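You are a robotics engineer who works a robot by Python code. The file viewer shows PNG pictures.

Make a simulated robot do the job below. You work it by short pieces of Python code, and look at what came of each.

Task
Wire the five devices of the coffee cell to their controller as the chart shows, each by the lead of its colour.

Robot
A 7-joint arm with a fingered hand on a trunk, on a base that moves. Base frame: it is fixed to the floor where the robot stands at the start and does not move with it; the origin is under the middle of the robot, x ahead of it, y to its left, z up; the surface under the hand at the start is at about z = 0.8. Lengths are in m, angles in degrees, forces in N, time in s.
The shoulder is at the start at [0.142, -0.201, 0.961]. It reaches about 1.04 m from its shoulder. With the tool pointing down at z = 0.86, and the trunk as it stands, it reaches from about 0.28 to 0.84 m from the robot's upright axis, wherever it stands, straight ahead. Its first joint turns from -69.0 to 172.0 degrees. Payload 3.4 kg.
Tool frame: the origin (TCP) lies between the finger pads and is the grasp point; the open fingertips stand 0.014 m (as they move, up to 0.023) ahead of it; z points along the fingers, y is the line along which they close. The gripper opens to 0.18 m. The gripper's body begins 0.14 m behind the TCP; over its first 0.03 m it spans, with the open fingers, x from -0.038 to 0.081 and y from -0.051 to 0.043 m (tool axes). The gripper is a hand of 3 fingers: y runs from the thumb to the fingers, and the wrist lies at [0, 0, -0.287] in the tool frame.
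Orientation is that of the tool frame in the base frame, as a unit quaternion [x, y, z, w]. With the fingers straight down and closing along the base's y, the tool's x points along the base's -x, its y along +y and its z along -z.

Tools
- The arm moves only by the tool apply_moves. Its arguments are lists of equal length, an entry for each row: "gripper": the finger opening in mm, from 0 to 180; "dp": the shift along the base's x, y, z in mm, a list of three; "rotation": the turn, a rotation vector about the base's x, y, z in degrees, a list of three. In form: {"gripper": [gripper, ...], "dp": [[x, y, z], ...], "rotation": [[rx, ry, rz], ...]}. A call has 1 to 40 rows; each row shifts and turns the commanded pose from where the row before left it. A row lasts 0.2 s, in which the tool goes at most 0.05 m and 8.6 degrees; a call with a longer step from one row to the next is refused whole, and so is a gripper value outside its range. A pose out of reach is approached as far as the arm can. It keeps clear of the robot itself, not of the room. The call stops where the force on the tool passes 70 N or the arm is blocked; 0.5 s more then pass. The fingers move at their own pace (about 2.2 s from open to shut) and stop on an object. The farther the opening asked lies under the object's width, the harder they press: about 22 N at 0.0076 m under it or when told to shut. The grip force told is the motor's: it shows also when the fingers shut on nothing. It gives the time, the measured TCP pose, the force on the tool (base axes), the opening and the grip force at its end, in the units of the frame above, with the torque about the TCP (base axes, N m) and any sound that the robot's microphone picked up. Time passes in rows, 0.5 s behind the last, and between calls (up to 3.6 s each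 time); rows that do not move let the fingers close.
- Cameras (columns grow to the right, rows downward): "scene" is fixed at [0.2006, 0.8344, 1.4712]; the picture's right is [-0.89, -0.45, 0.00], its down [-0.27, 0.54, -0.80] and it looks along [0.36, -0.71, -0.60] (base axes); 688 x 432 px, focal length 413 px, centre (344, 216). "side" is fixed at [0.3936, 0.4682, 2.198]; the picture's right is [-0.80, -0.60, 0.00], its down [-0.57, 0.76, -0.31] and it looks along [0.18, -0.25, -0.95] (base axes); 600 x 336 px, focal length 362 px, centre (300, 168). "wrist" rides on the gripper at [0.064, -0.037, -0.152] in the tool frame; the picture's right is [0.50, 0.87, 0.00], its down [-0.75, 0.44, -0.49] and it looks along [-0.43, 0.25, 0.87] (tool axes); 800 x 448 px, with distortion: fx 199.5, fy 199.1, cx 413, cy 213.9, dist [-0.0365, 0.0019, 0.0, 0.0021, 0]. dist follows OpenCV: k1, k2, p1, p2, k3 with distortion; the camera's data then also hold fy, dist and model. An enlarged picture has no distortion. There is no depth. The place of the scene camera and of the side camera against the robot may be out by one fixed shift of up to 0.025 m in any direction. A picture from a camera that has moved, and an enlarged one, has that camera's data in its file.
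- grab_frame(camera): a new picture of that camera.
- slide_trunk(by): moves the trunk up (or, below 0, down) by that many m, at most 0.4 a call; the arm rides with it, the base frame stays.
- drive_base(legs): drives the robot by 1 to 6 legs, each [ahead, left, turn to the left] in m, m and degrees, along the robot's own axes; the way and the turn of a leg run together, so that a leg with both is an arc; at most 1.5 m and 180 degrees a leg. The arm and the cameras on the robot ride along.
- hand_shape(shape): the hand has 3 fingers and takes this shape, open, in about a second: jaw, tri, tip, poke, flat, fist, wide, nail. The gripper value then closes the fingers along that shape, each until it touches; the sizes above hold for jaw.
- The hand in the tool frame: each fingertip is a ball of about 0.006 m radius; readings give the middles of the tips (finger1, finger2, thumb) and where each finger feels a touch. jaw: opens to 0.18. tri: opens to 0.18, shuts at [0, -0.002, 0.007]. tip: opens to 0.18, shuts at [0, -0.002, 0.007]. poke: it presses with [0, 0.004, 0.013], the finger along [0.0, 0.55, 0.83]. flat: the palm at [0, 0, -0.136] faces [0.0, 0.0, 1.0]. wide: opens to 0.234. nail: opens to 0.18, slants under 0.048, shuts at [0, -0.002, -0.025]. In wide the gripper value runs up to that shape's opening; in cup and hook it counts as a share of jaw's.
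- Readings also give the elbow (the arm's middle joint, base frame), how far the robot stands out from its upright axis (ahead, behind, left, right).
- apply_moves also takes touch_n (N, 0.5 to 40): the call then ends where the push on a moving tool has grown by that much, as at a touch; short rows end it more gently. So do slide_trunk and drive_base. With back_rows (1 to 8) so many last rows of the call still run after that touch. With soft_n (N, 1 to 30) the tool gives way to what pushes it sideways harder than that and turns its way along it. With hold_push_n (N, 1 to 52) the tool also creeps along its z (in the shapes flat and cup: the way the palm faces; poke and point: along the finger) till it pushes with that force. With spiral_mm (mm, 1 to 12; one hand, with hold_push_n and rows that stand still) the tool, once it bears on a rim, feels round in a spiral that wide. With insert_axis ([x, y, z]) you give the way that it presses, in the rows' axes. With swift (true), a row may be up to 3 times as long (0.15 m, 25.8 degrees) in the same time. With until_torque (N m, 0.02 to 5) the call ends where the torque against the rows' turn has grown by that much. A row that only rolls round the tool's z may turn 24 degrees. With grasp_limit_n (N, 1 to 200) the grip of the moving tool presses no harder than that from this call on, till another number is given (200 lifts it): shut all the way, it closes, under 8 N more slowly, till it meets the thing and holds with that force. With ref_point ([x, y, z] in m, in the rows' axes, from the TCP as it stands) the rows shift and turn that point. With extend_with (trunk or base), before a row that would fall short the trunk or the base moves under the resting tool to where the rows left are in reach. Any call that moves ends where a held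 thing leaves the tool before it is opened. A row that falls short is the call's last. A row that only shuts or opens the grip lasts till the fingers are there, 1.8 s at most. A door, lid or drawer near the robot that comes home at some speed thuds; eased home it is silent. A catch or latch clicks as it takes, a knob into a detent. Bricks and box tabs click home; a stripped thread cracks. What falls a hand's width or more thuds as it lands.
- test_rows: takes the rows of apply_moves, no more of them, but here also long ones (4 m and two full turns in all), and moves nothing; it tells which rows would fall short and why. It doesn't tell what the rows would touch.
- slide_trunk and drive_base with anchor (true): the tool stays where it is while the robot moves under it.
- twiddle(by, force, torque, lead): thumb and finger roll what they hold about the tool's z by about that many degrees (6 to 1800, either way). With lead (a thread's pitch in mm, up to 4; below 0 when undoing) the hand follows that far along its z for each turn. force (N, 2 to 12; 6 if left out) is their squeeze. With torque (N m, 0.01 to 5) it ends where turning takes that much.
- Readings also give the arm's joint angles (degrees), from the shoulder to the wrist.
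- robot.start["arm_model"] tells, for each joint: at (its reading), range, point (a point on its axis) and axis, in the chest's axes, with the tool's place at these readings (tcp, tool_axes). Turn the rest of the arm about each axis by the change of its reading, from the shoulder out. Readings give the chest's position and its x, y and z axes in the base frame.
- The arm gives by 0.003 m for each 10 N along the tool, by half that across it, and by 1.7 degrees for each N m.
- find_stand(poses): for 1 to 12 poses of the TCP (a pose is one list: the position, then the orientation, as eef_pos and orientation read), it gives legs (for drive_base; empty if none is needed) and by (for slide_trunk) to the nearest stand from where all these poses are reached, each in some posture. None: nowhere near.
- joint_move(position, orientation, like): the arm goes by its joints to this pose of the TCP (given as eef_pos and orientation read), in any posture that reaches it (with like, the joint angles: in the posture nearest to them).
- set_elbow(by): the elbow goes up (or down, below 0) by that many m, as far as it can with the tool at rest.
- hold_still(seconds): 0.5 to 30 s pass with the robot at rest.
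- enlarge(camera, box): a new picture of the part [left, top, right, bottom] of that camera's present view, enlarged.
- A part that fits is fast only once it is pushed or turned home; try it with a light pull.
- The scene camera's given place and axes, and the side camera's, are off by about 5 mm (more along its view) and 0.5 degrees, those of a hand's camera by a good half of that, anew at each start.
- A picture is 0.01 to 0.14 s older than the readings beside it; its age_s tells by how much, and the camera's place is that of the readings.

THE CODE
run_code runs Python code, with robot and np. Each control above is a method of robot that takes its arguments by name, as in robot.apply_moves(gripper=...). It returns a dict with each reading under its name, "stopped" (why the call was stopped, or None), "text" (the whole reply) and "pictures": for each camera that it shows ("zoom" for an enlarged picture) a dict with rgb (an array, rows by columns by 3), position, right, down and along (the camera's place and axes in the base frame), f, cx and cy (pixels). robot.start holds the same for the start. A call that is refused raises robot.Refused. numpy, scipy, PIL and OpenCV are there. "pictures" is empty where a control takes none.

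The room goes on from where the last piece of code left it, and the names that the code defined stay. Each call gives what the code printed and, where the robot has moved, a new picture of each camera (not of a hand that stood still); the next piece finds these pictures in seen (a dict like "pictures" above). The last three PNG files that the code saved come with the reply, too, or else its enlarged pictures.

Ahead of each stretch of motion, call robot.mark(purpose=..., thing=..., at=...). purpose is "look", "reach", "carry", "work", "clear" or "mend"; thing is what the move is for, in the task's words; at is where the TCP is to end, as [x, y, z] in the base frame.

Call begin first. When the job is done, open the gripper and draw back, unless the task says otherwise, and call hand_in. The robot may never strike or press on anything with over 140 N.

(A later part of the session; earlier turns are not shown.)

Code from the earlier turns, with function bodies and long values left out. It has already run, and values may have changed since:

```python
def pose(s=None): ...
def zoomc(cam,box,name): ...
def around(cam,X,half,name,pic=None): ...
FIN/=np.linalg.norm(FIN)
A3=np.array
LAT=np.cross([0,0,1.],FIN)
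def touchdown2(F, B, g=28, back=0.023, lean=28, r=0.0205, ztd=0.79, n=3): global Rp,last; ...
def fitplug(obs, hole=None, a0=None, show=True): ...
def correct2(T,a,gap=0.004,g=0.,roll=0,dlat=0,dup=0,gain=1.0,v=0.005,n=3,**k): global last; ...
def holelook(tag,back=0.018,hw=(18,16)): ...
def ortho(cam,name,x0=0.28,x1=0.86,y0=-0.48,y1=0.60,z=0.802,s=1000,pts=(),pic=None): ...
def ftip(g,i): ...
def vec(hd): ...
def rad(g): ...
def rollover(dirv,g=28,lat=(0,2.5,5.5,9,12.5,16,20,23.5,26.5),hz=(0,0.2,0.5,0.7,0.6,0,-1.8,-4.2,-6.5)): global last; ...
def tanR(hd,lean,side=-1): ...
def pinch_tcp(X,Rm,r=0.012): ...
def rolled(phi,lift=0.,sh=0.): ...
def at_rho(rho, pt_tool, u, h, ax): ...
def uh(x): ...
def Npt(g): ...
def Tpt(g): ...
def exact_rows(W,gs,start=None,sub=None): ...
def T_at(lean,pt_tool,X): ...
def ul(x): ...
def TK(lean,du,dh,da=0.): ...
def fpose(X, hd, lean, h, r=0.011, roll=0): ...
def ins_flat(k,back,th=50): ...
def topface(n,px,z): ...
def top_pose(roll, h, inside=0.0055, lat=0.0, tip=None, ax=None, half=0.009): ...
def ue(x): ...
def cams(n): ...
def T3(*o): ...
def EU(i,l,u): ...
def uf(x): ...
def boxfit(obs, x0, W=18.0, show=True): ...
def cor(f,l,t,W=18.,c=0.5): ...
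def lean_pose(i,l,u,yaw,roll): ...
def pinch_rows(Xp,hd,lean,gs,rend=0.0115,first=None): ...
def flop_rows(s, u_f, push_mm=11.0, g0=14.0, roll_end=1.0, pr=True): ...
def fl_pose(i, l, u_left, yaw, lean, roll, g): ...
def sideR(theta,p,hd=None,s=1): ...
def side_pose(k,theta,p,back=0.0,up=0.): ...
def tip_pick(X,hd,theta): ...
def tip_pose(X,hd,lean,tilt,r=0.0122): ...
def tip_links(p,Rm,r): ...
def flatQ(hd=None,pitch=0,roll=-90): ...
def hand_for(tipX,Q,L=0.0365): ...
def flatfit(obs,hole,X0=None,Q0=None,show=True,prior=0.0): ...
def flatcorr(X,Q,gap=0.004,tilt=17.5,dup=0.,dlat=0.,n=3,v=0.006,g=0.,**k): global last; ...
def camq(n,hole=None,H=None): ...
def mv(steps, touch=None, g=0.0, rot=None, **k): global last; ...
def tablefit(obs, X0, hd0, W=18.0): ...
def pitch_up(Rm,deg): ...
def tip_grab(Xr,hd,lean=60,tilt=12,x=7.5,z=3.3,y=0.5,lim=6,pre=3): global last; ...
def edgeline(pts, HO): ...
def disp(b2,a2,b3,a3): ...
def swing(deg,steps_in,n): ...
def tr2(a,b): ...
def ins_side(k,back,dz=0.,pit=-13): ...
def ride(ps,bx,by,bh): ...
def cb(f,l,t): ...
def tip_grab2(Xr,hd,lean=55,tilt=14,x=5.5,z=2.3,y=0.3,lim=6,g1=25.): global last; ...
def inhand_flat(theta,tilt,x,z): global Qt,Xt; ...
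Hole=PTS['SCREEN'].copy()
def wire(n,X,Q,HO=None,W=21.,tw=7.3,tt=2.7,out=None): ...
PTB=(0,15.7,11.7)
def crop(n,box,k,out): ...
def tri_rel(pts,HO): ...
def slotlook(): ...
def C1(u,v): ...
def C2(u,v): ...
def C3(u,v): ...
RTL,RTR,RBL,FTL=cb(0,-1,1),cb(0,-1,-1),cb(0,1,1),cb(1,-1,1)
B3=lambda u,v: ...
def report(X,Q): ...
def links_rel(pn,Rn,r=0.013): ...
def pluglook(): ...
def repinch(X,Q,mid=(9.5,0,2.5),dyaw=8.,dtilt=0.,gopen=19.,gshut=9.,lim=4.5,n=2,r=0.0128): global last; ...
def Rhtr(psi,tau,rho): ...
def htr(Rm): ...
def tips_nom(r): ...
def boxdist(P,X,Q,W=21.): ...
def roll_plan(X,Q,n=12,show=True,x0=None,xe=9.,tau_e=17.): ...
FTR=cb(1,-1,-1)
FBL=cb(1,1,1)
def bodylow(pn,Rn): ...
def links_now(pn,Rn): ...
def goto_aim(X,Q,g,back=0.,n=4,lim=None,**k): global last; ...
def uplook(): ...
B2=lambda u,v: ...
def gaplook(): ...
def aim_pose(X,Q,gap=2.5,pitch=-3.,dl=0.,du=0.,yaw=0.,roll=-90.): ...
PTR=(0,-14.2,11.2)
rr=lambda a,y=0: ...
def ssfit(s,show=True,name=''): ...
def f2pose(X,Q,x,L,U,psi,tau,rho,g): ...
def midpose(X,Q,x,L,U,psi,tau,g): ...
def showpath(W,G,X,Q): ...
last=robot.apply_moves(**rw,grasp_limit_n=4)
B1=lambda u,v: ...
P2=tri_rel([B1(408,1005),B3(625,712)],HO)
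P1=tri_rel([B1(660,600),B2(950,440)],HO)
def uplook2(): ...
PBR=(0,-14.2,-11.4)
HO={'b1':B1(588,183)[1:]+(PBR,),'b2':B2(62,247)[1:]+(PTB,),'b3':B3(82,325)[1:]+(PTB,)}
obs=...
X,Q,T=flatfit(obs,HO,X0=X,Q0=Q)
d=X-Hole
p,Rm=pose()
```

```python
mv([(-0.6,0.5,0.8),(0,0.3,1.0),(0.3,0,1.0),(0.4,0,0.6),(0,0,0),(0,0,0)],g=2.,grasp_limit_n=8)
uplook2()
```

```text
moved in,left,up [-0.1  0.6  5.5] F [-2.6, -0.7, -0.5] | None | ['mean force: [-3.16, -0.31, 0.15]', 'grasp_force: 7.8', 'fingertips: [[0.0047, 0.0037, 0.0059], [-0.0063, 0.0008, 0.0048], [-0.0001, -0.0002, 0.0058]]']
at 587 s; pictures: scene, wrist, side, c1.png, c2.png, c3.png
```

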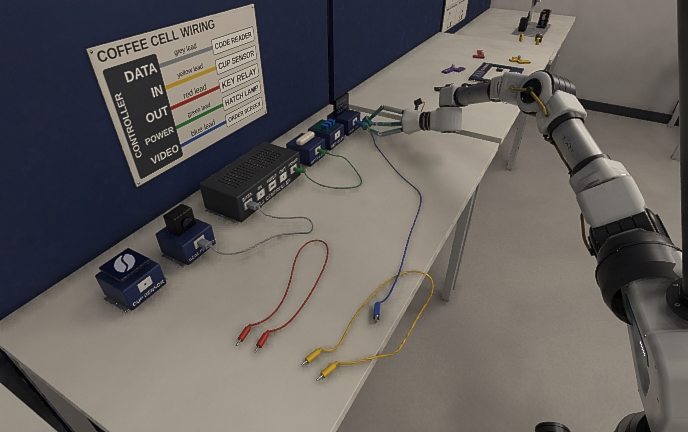

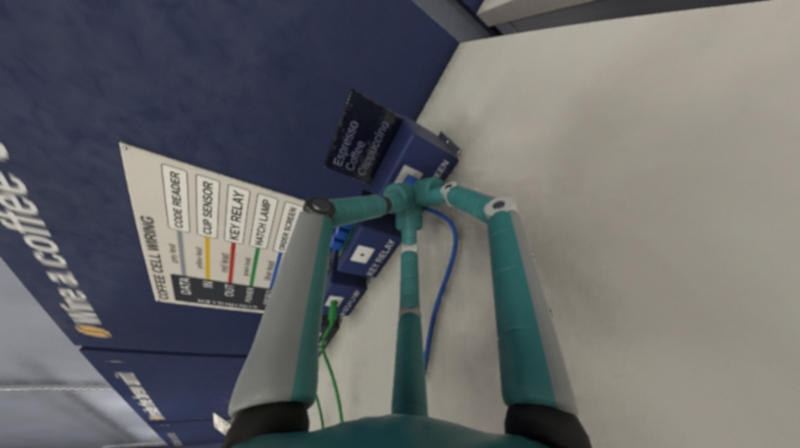

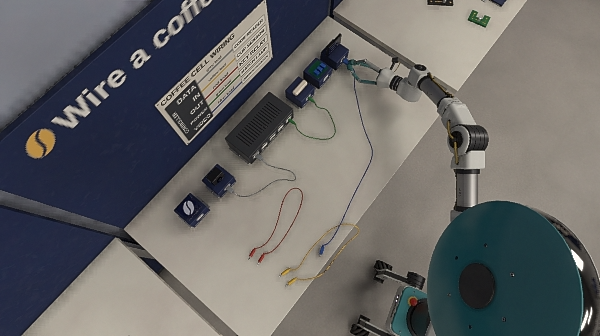

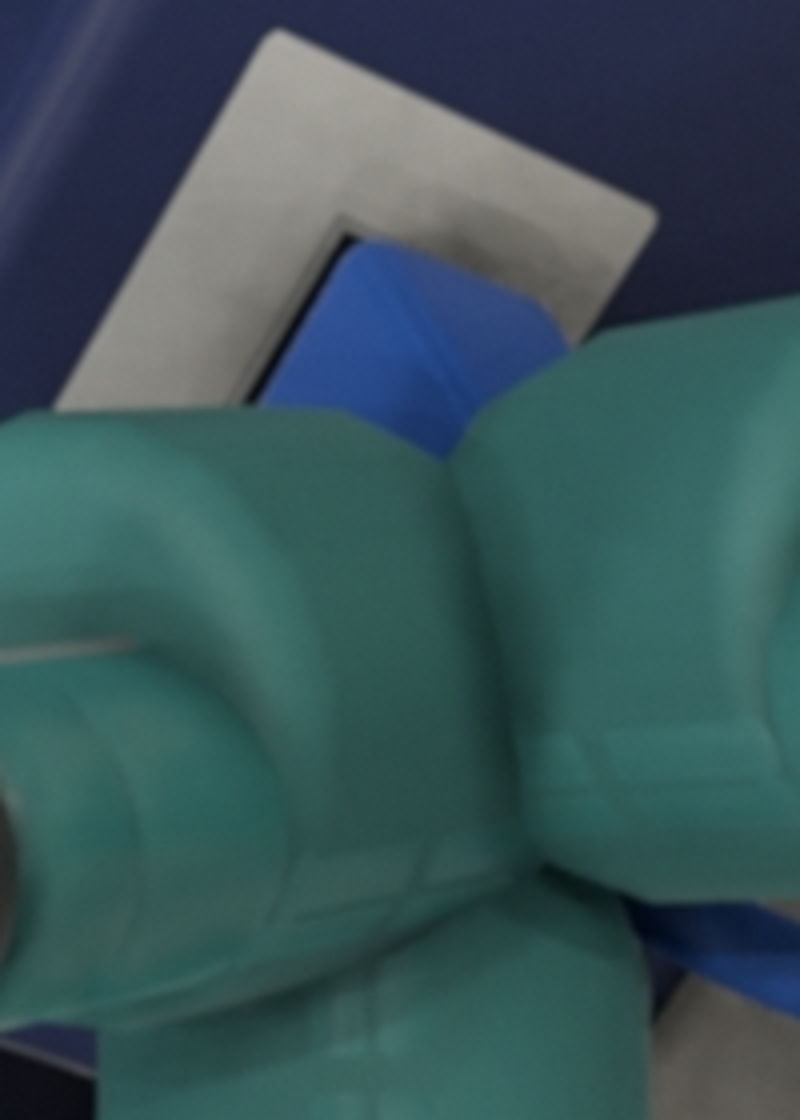

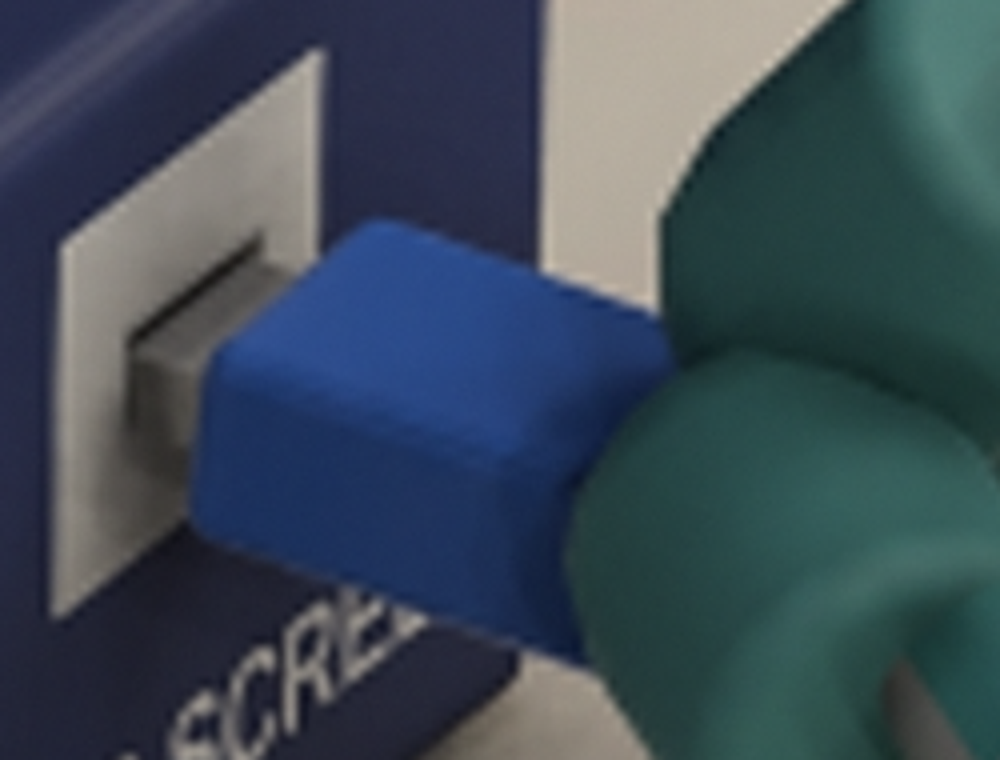

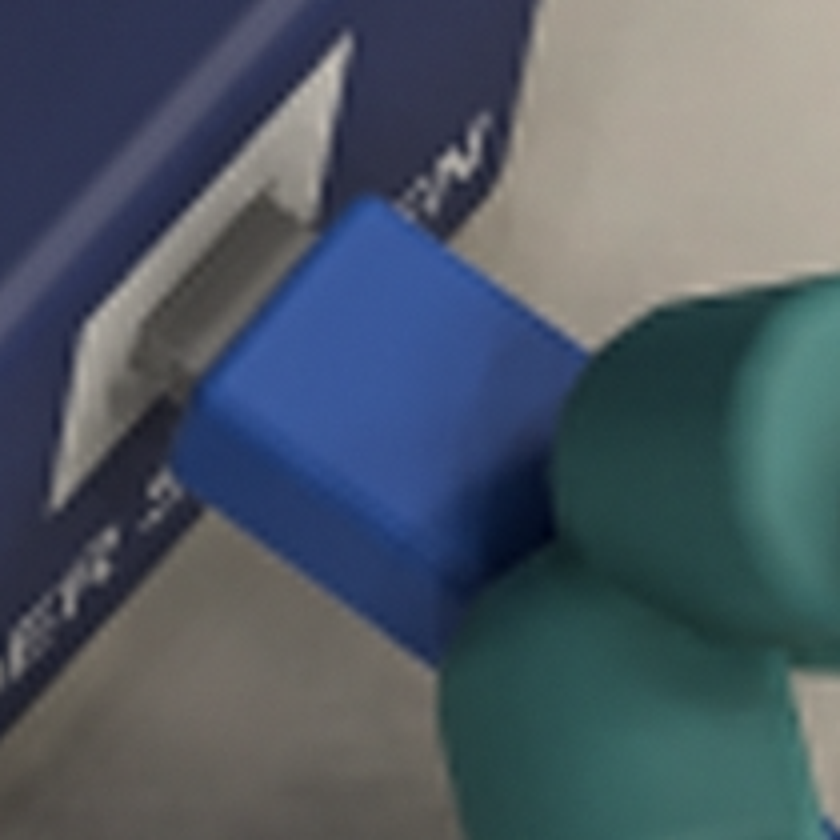

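```python
mv([(1.5,0,0.2),(1.0,-0.2,0.9),(1.0,-0.2,1.0),(1.0,0,0.7),(0,0,0),(0,0,0)],14,g=2.,grasp_limit_n=14)
uplook2()
```

```text
moved in,left,up [ 0.3  0.4 -0.5] F [-1.7, 0.6, 0.6] | stopped in row 1: the held thing left the tool; the commanded pose is now the measured one | ['grasp_force: 13.5', 'fingertips: [[0.003, 0.0038, 0.0059], [-0.0052, 0.0012, 0.0051], [0.0005, 0.0008, 0.0044]]']
at 592 s; pictures: scene, wrist, side, c1.png, c2.png, c3.png
```

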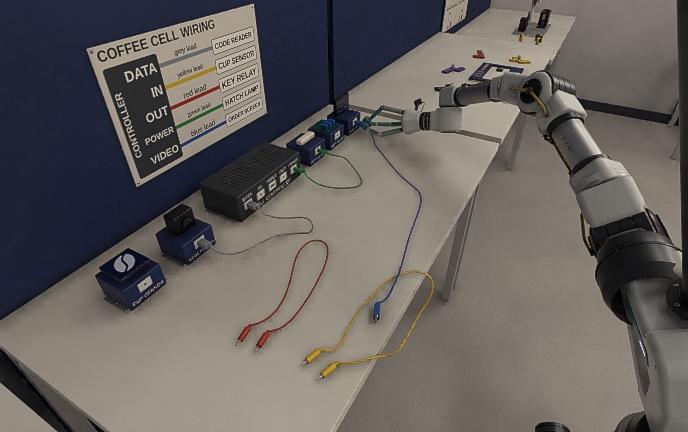

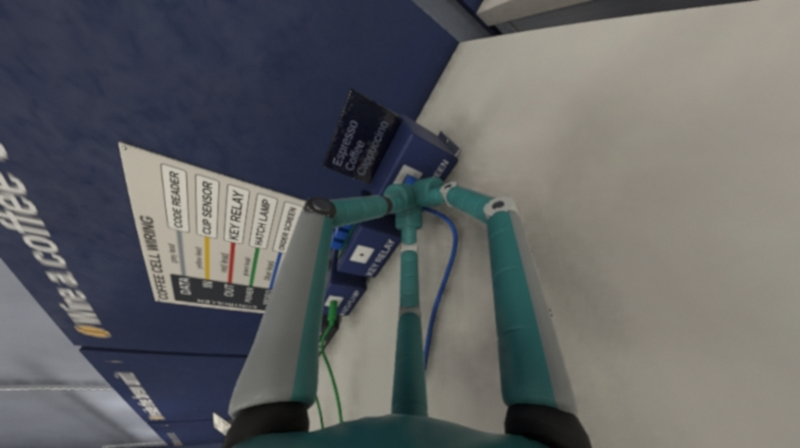

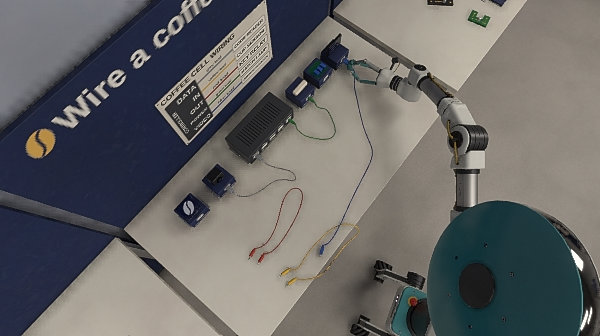

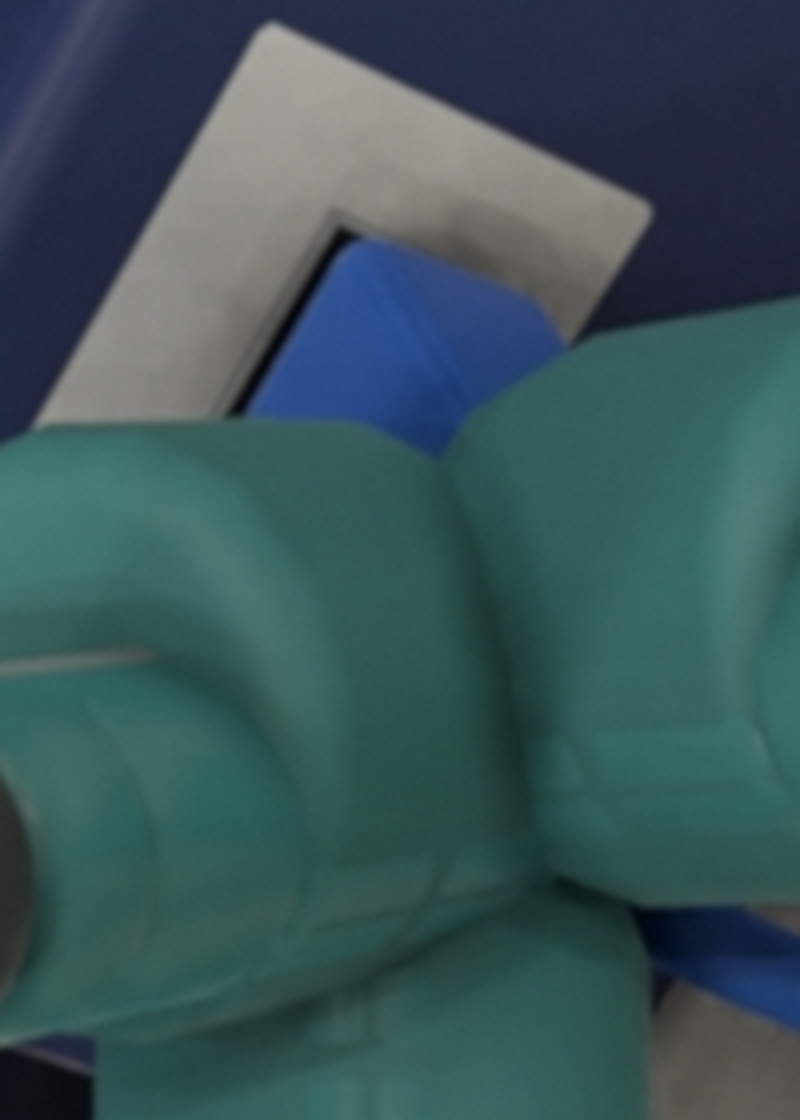

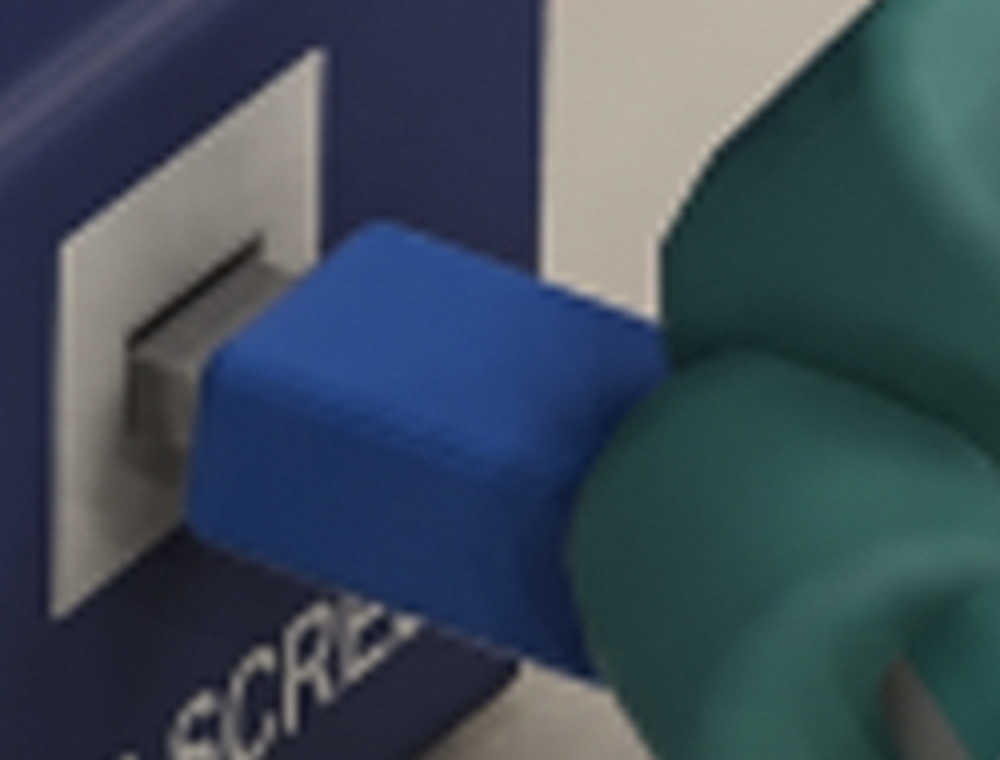

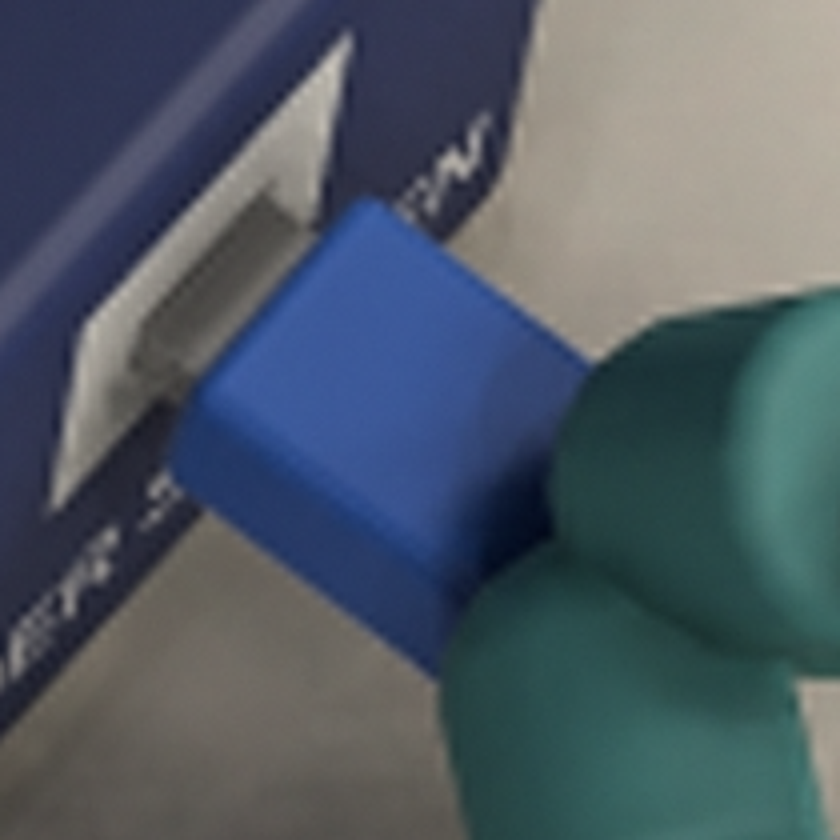

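```python
mv([(-2.5,0,0),(-0.5,0.3,-2.5),(0,0.2,-2.3),(1.2,0,0),(1.2,0,0),(1.0,0,0.3),(1.0,0,0.5),(1.0,0,0.5)],5,g=7.,grasp_limit_n=22)
uplook2()
```

```text
moved in,left,up [ 0.4  0.2 -5.2] F [-4.4, -0.1, 0.6] | None | ['grasp_force: 0.1', 'fingertips: [[0.0088, 0.006, 0.0069], [-0.0085, 0.0065, 0.007], [-0.0005, -0.01, 0.0068]]', 'touch: [[0.0107, 0.0024, 0.0142], [-0.0098, 0.0035, 0.0134], -]']
at 595 s; pictures: scene, wrist, side, c1.png, c2.png, c3.png
```

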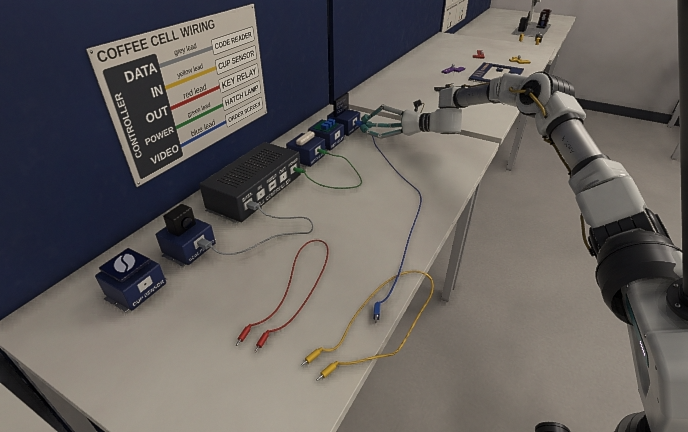

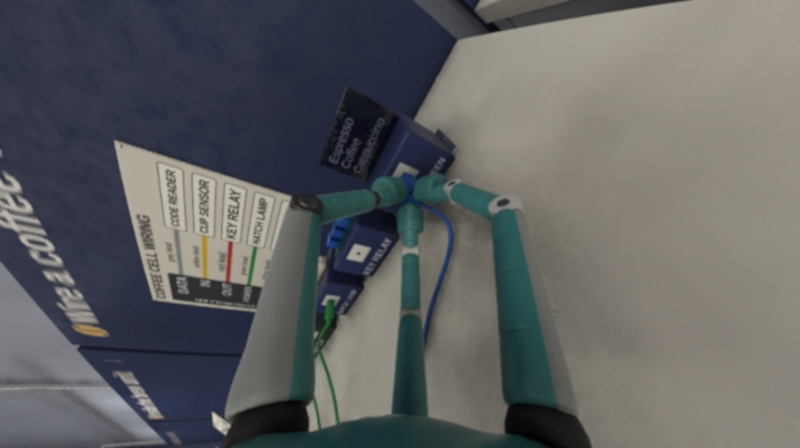

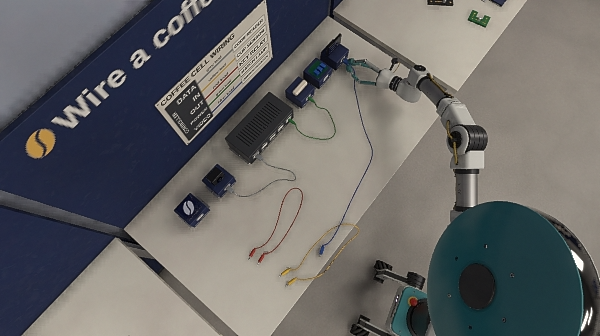

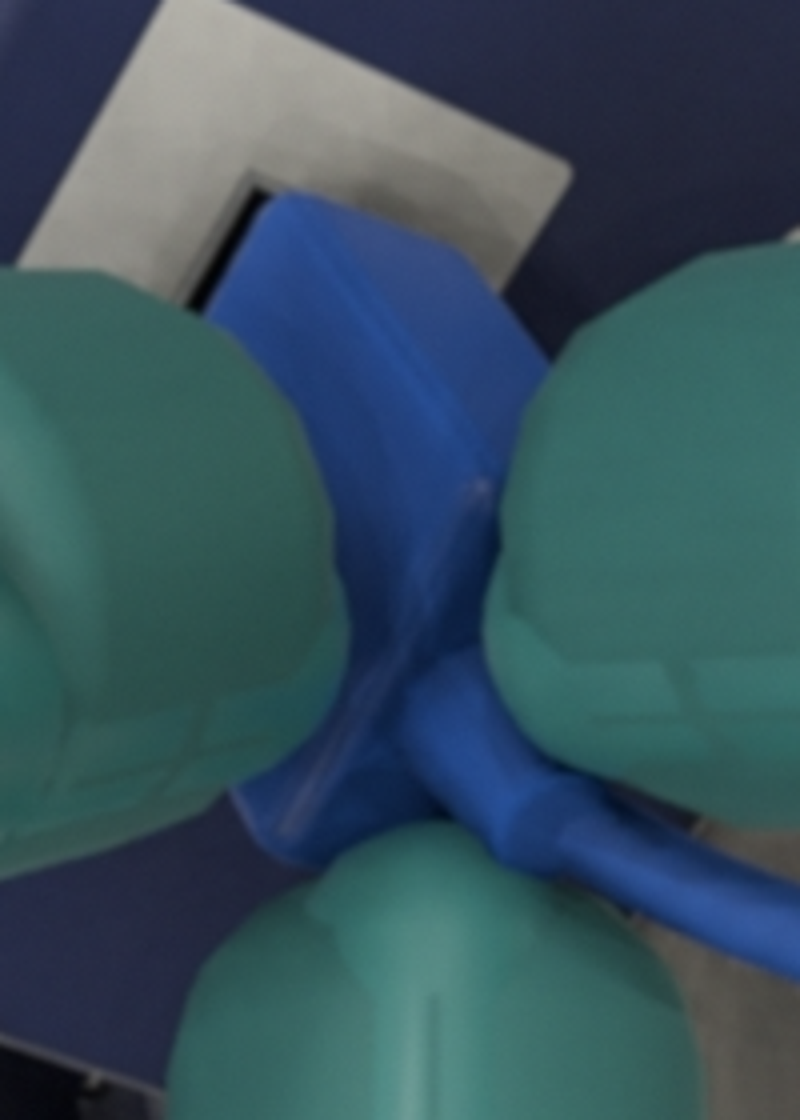

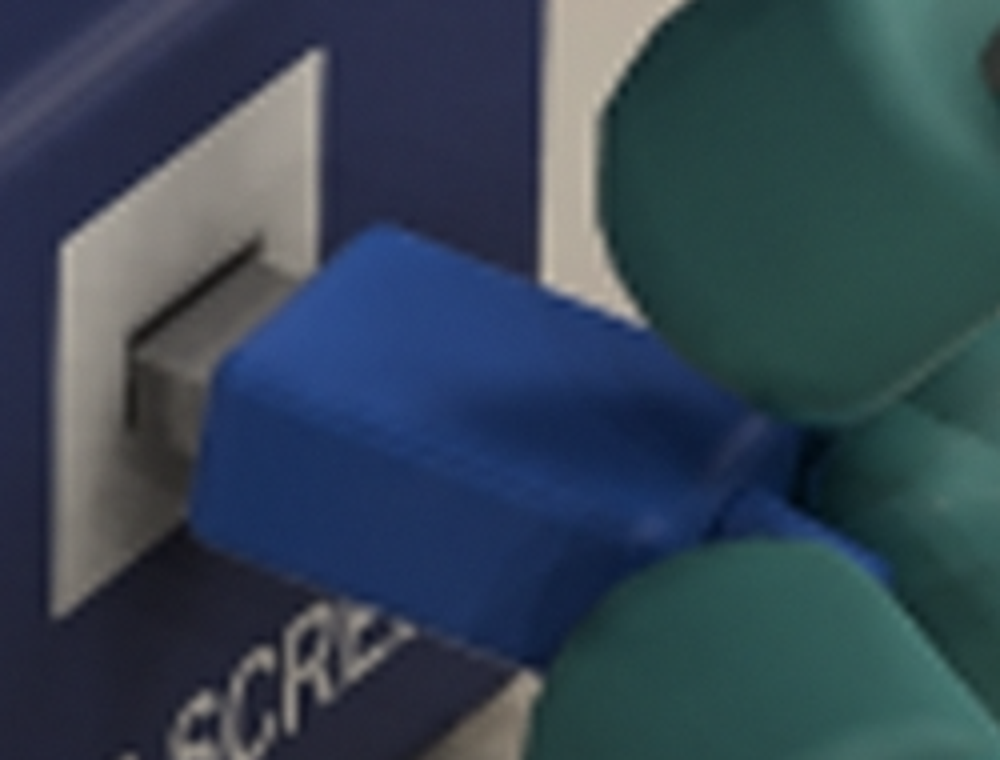

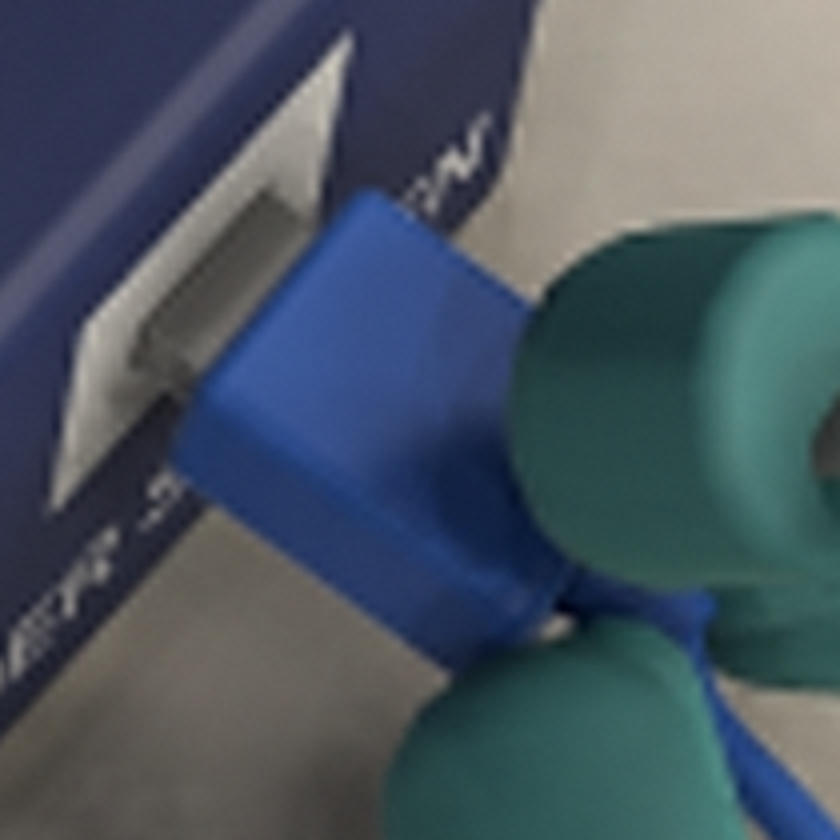

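```python
HO={'b1':B1(577,170)[1:]+(PBR,),'b2':B2(62,247)[1:]+(PTB,),'b3':B3(82,325)[1:]+(PTB,)}
obs=[B1(483,490)+(RTR,),B1(272,845)+(RTL,),B1(288,198)+(FTR,),B1(455,250)+(cb(1,1,-1),),
     B2(645,530)+(RTL,),B2(222,368)+(FTL,),B2(197,532)+(FBL,),B2(385,228)+(FTR,),
     B3(515,610)+(RTL,),B3(203,392)+(FTL,),B3(175,462)+(FBL,),B3(368,192)+(FTR,)]
X,Q,T=flatfit(obs,HO,X0=X,Q0=Q); report(X,Q); print(htr(pose()[1]))
d=X-Hole; print('rear centre',(A3([d@FIN,d@LAT,d[2]])*1000).round(1))
p,Rm=pose()
for t in last['touch'][:2]: print((Q.T@(p+Rm@A3(t)-X)*1000*[1,-1,1]).round(1))
```

```text
tip in,left,up [3.6 0.7 0.8] yaw 2.4 pitch 9.4 roll -89.2 rms 0.38 | moved in hand [ 0.4 -2.4 -1.2] [ 0.5 -2.   3.4]
res [0.9 1.  0.8 0.4 0.4 0.3 0.6 0.6 1.3 0.4 0.3 0.4]
[-12.   -1.7  -7.6]
[-12.   -0.9   9.7]
[ -5.8 -16.3   1.9]
corner [2.8 7.7 0.9]
corner [ 3.4 -6.3  0.6]
tilt 92.6 tool z [ 0.97 -0.   -0.23]
[-0.1032 13.4399  0.1032]
rear centre [-32.4  -0.8  -5.1]
[-3.9  2.2 -9.5]
[-5.   1.2 11. ]
at 595 s; pictures: none, as the robot has not moved
```

```python
mv([(1.0,0.3,1.0),(0.3,0.5,1.4),(0.2,0.5,1.5),(0.2,0.4,1.4),(0,0,0),(0,0,0)],g=7.,grasp_limit_n=22)
uplook2()
```

```text
moved in,left,up [-0.1 -0.3  5.1] F [-9.3, -0.8, 0.6] | None | ['mean force: [-9.6, -0.09, -0.14]', 'grasp_force: 0.0', 'fingertips: [[0.0085, 0.006, 0.0066], [-0.0083, 0.0054, 0.0075], [-0.0005, -0.01, 0.0068]]', 'touch: [[0.0099, 0.0024, 0.0146], [-0.0079, 0.0023, 0.013], -]']
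at 597 s; pictures: scene, wrist, side, c1.png, c2.png, c3.png
```

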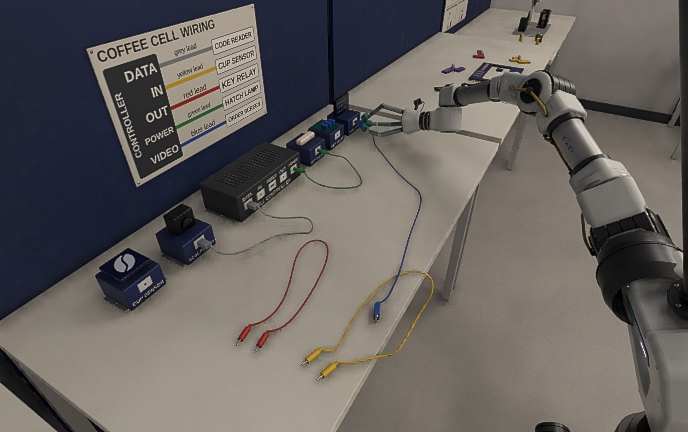

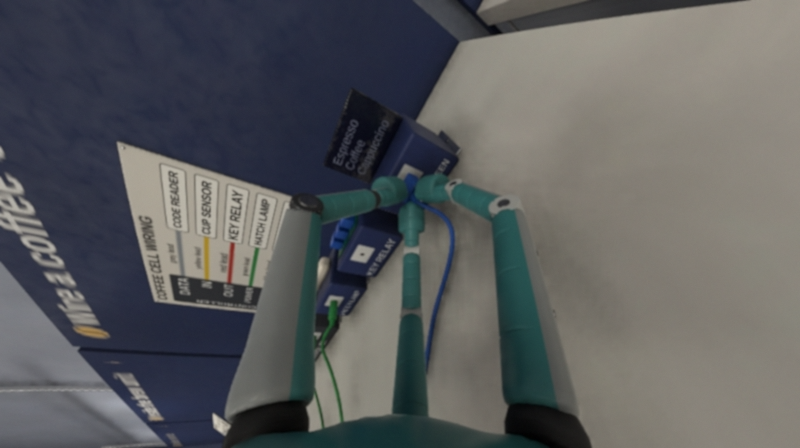

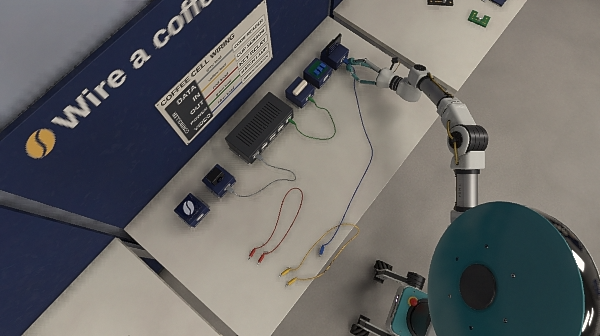

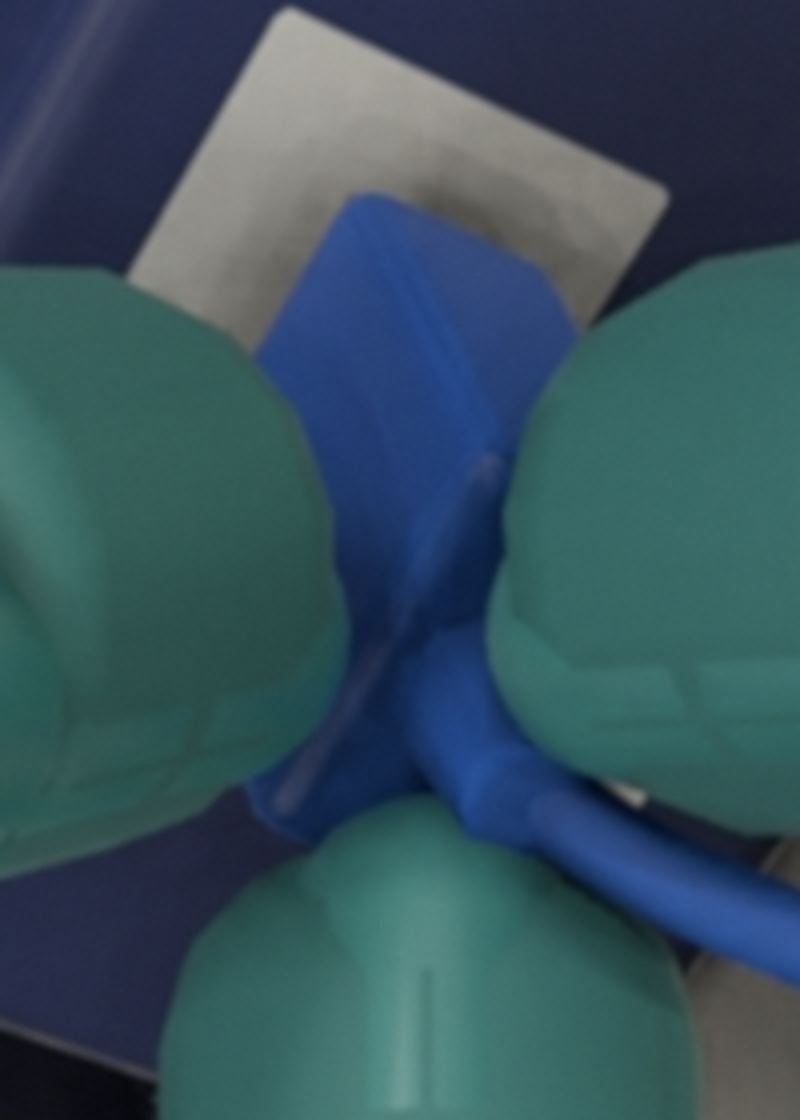

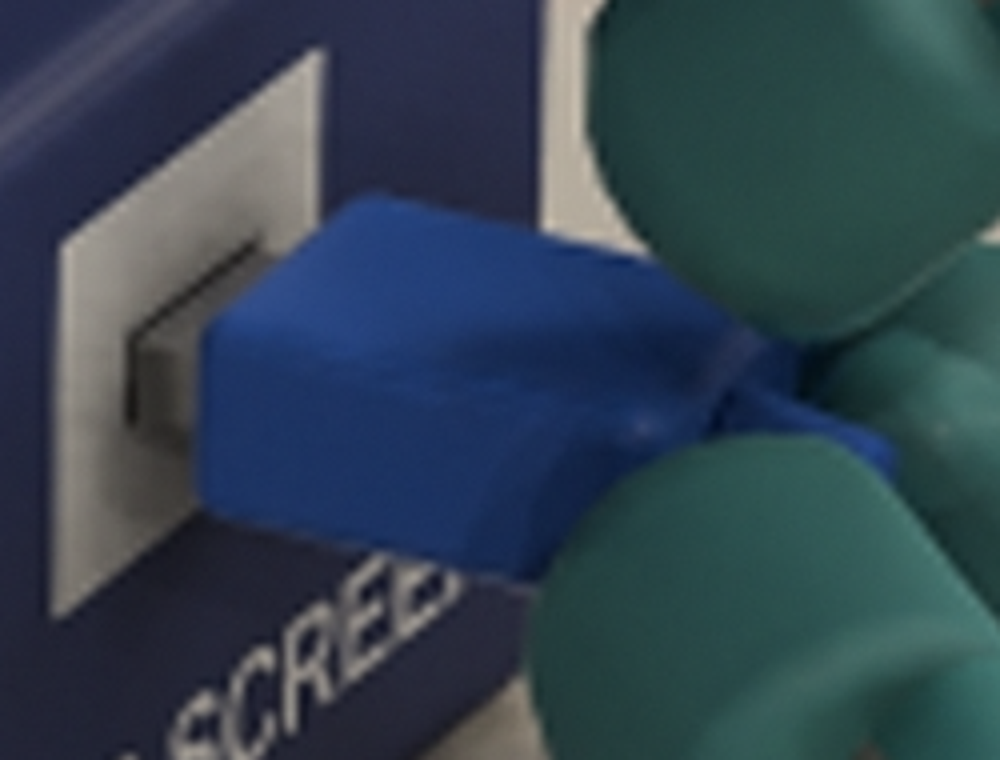

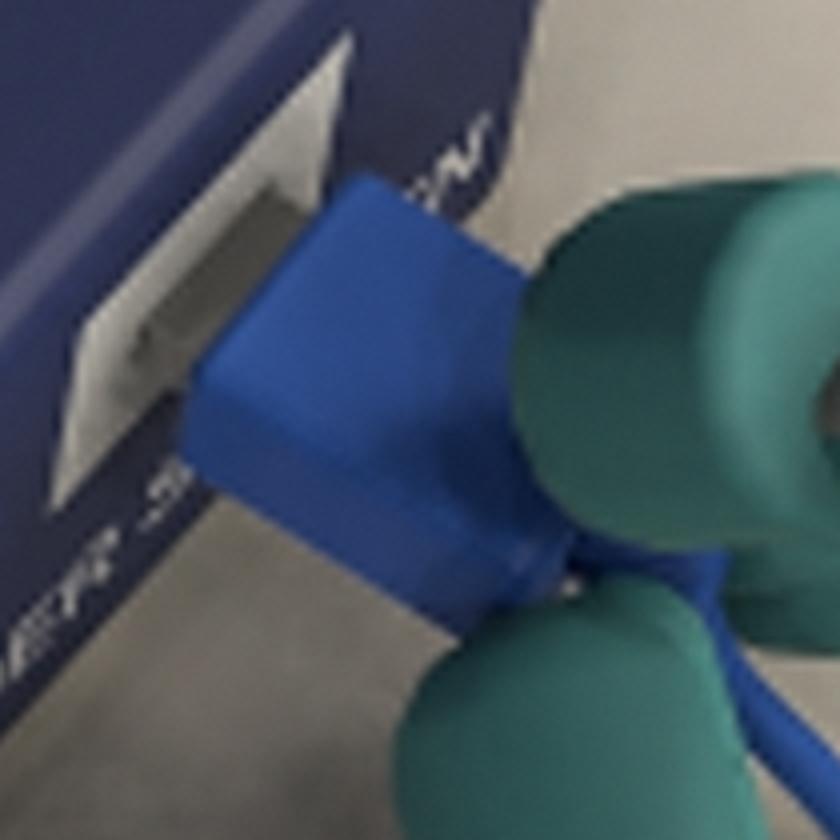

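```python
HO={'b1':B1(673,193)[1:]+(PBR,),'b2':B2(62,247)[1:]+(PTB,),'b3':B3(82,325)[1:]+(PTB,)}
obs=[B1(490,462)+(RTR,),B1(270,818)+(RTL,),B1(365,198)+(FTR,),B1(535,268)+(cb(1,1,-1),),
     B2(642,428)+(RTL,),B2(210,333)+(FTL,),B2(207,505)+(FBL,),B2(372,200)+(FTR,),
     B3(522,557)+(RTL,),B3(198,378)+(FTL,),B3(185,458)+(FBL,),B3(365,178)+(FTR,)]
X,Q,T=flatfit(obs,HO,X0=X,Q0=Q); report(X,Q); print(htr(pose()[1]))
d=X-Hole; print('rear centre',(A3([d@FIN,d@LAT,d[2]])*1000).round(1))
```

```text
tip in,left,up [3.7 0.8 0.9] yaw 2.6 pitch 0.5 roll -88.1 rms 0.36 | moved in hand [-0.4 -0.   5.6] [1.  8.8 0.3]
res [0.8 1.  0.4 0.4 0.5 0.4 0.5 0.7 1.3 0.2 0.2 0.1]
[-12.1   0.5  -7.6]
[-11.    0.7   9.2]
[ -8.  -14.7   1.9]
corner [2.9 7.8 1.1]
corner [ 3.5 -6.2  0.6]
tilt 92.8 tool z [ 0.97  0.   -0.23]
[ 0.0139 13.5536  0.1171]
rear centre [-32.7  -0.8   0.5]
at 597 s; pictures: none, as the robot has not moved
```

```python
mv([(0.4,1.0,0),(0.6,0.9,0),(1.2,0,0.1),(1.5,0,0.1),(1.5,0,0.1),(1.5,0,0),(1.5,0,0),(1.5,0,0),(1.2,0,0),(1.0,0,0)],17,g=7.,grasp_limit_n=22)
print(last['text'])
uplook2()
```

```text
moved in,left,up [ 5.8  1.8 -0.3] F [-25.4, 0.7, 0.6] | None | ['grasp_force: 0.0', 'fingertips: [[0.0089, 0.0061, 0.0066], [-0.01, 0.0053, 0.0074], [-0.0005, -0.01, 0.0068]]', 'touch: [[0.0085, 0.0026, 0.0129], [-0.0106, 0.0018, 0.0136], -]', 'heard: snap']
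clock: 599.4
eef_pos: [0.7366, -0.3867, 0.8457]
orientation: [-0.554, 0.559, -0.437, 0.435]
ft_force: [-25.4, 0.7, 0.6]
moment: [0.05, 0.1, -0.06]
opening: 0.0092
grasp_force: 0.0
shape: tip
fingertips: [[0.0089, 0.0061, 0.0066], [-0.01, 0.0053, 0.0074], [-0.0005, -0.01, 0.0068]]
touch: [[0.0085, 0.0026, 0.0129], [-0.0106, 0.0018, 0.0136], -]
joint angles: [-17.2, 124.3, -22.1, 52.6, -99.5, -35.0, 66.3]
elbow: [0.2011, -0.2006, 1.0976]
joints allow a turn about the tool's z of: [100.0, -260.0]
trunk travel left (down, up): [-0.077, 0.465]
robot x, y, heading: [-0.1985, 0.2495, 11.6]
stands out: [0.803, 0.28, 0.269, 0.865]
chest position: [-0.0754, 0.2709, 0.9704]
chest axes: [[0.8928, 0.1879, -0.4094], [-0.2035, 0.9791, 0.0054], [0.4018, 0.0785, 0.9124]]
heard: snap
at 599 s; pictures: scene, wrist, side, c1.png, c2.png, c3.png
```

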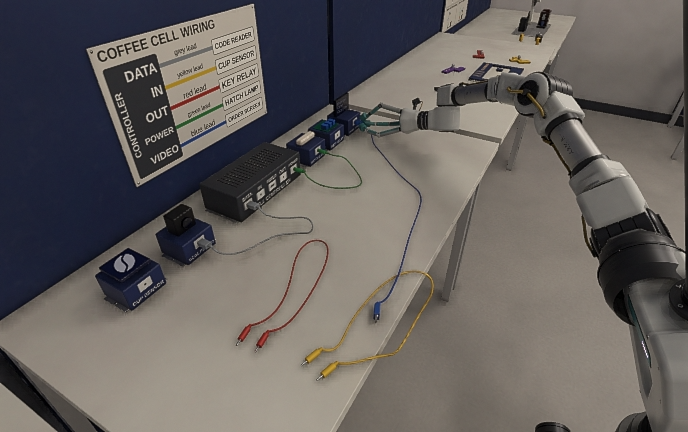

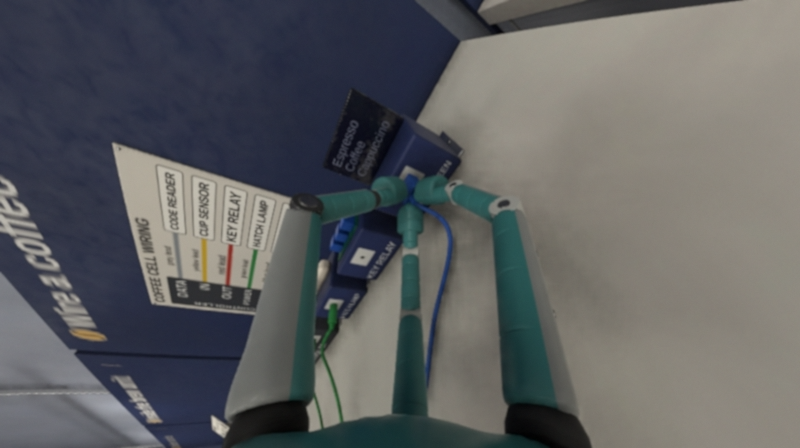

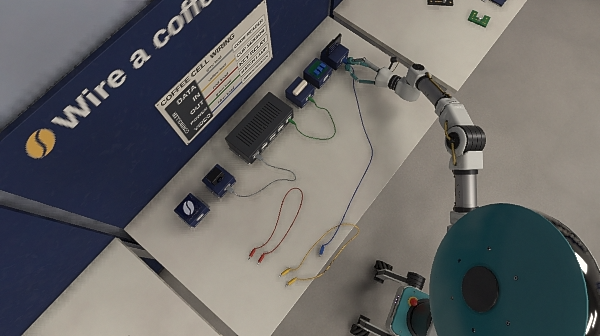

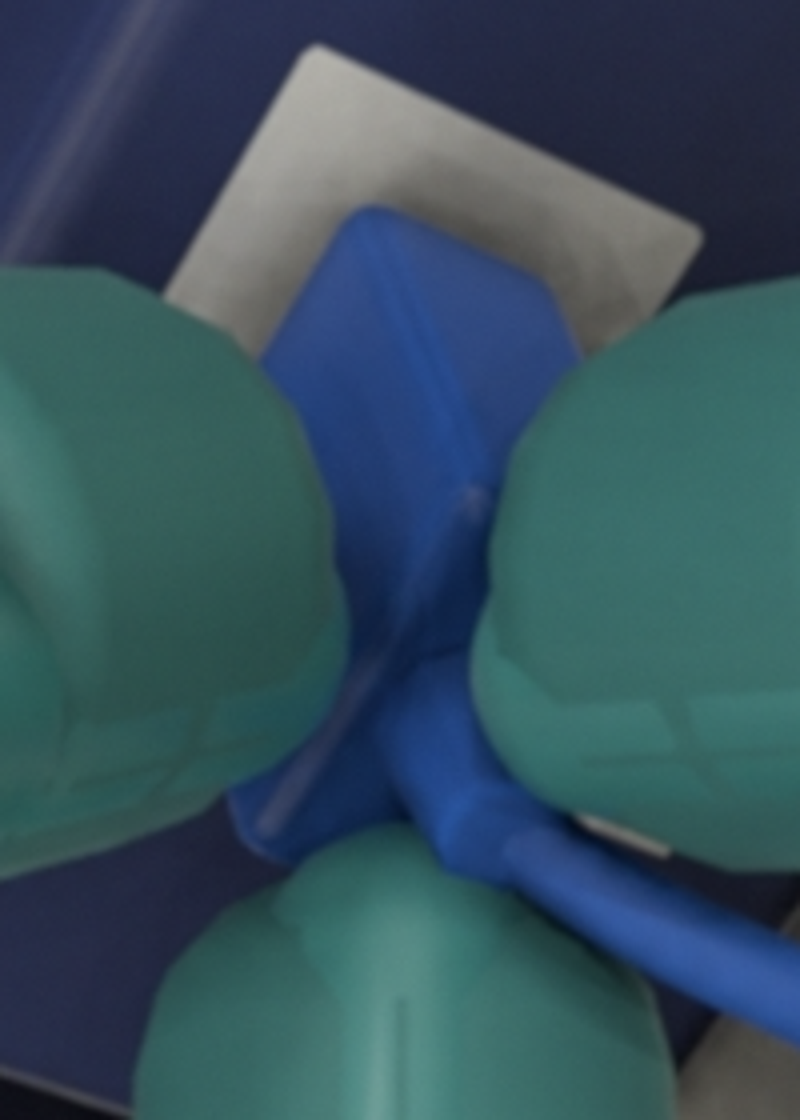

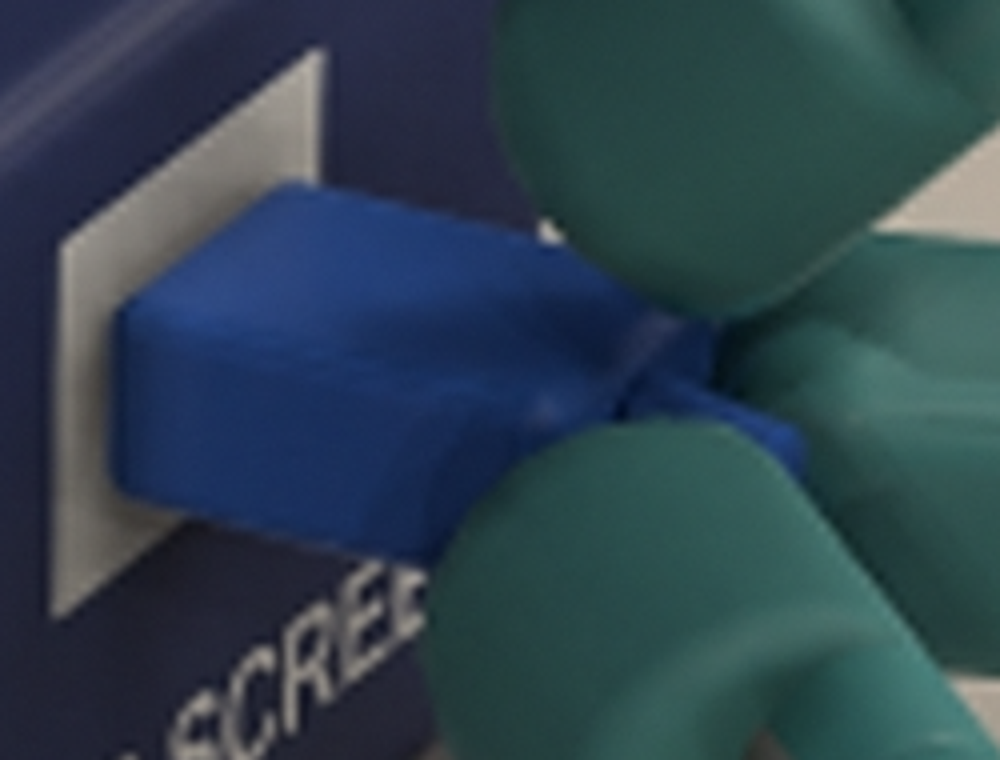

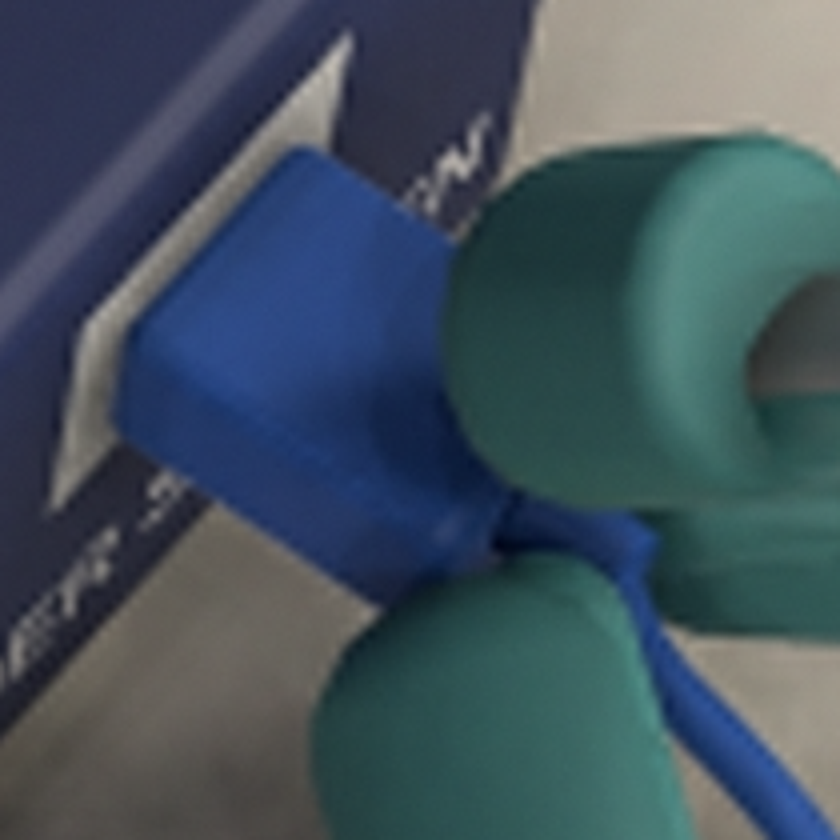

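```python
mv([(-5,0,0),(-5,0,0),(-1.5,0,1.5),(4,0,2),(5,0,0),(3,0,0),(0,0,0),(0,0,-0.5),(0,0,0)],g=[7.,7.,31.,31.,31.,31.,31.,19.,19.],grasp_limit_n=9)
mv([(-1.2,0,0),(-1.0,0,0),(0,0,0),(0,0,0)],g=19.,grasp_limit_n=9)
around('scene',Hole-FIN*0.018,8,'b2'); around('side',Hole-FIN*0.018,6,'b3')
```

```text
moved in,left,up [10.   2.3  2.8] F [-1.0, 0.5, -3.1] | None | ['grasp_force: 9.3', 'fingertips: [[0.0157, 0.0059, 0.0065], [-0.0125, 0.0041, 0.0062], [0.0006, -0.0091, 0.0026]]', 'touch: [[0.0118, 0.006, 0.0061], [-0.0088, 0.0052, 0.0064], -]']
moved in,left,up [-0.   0.2  0.3] F [2.4, -1.1, -3.1] | None | ['mean force: [1.54, -0.82, -2.66]', 'grasp_force: 9.2', 'fingertips: [[0.0157, 0.0059, 0.0065], [-0.013, 0.0034, 0.0066], [0.0006, -0.0091, 0.0026]]', 'touch: [[0.0121, 0.0062, 0.0078], [-0.0091, 0.0039, 0.006], -]']
at 604 s; pictures: scene, wrist, side, b2.png, b3.png
```

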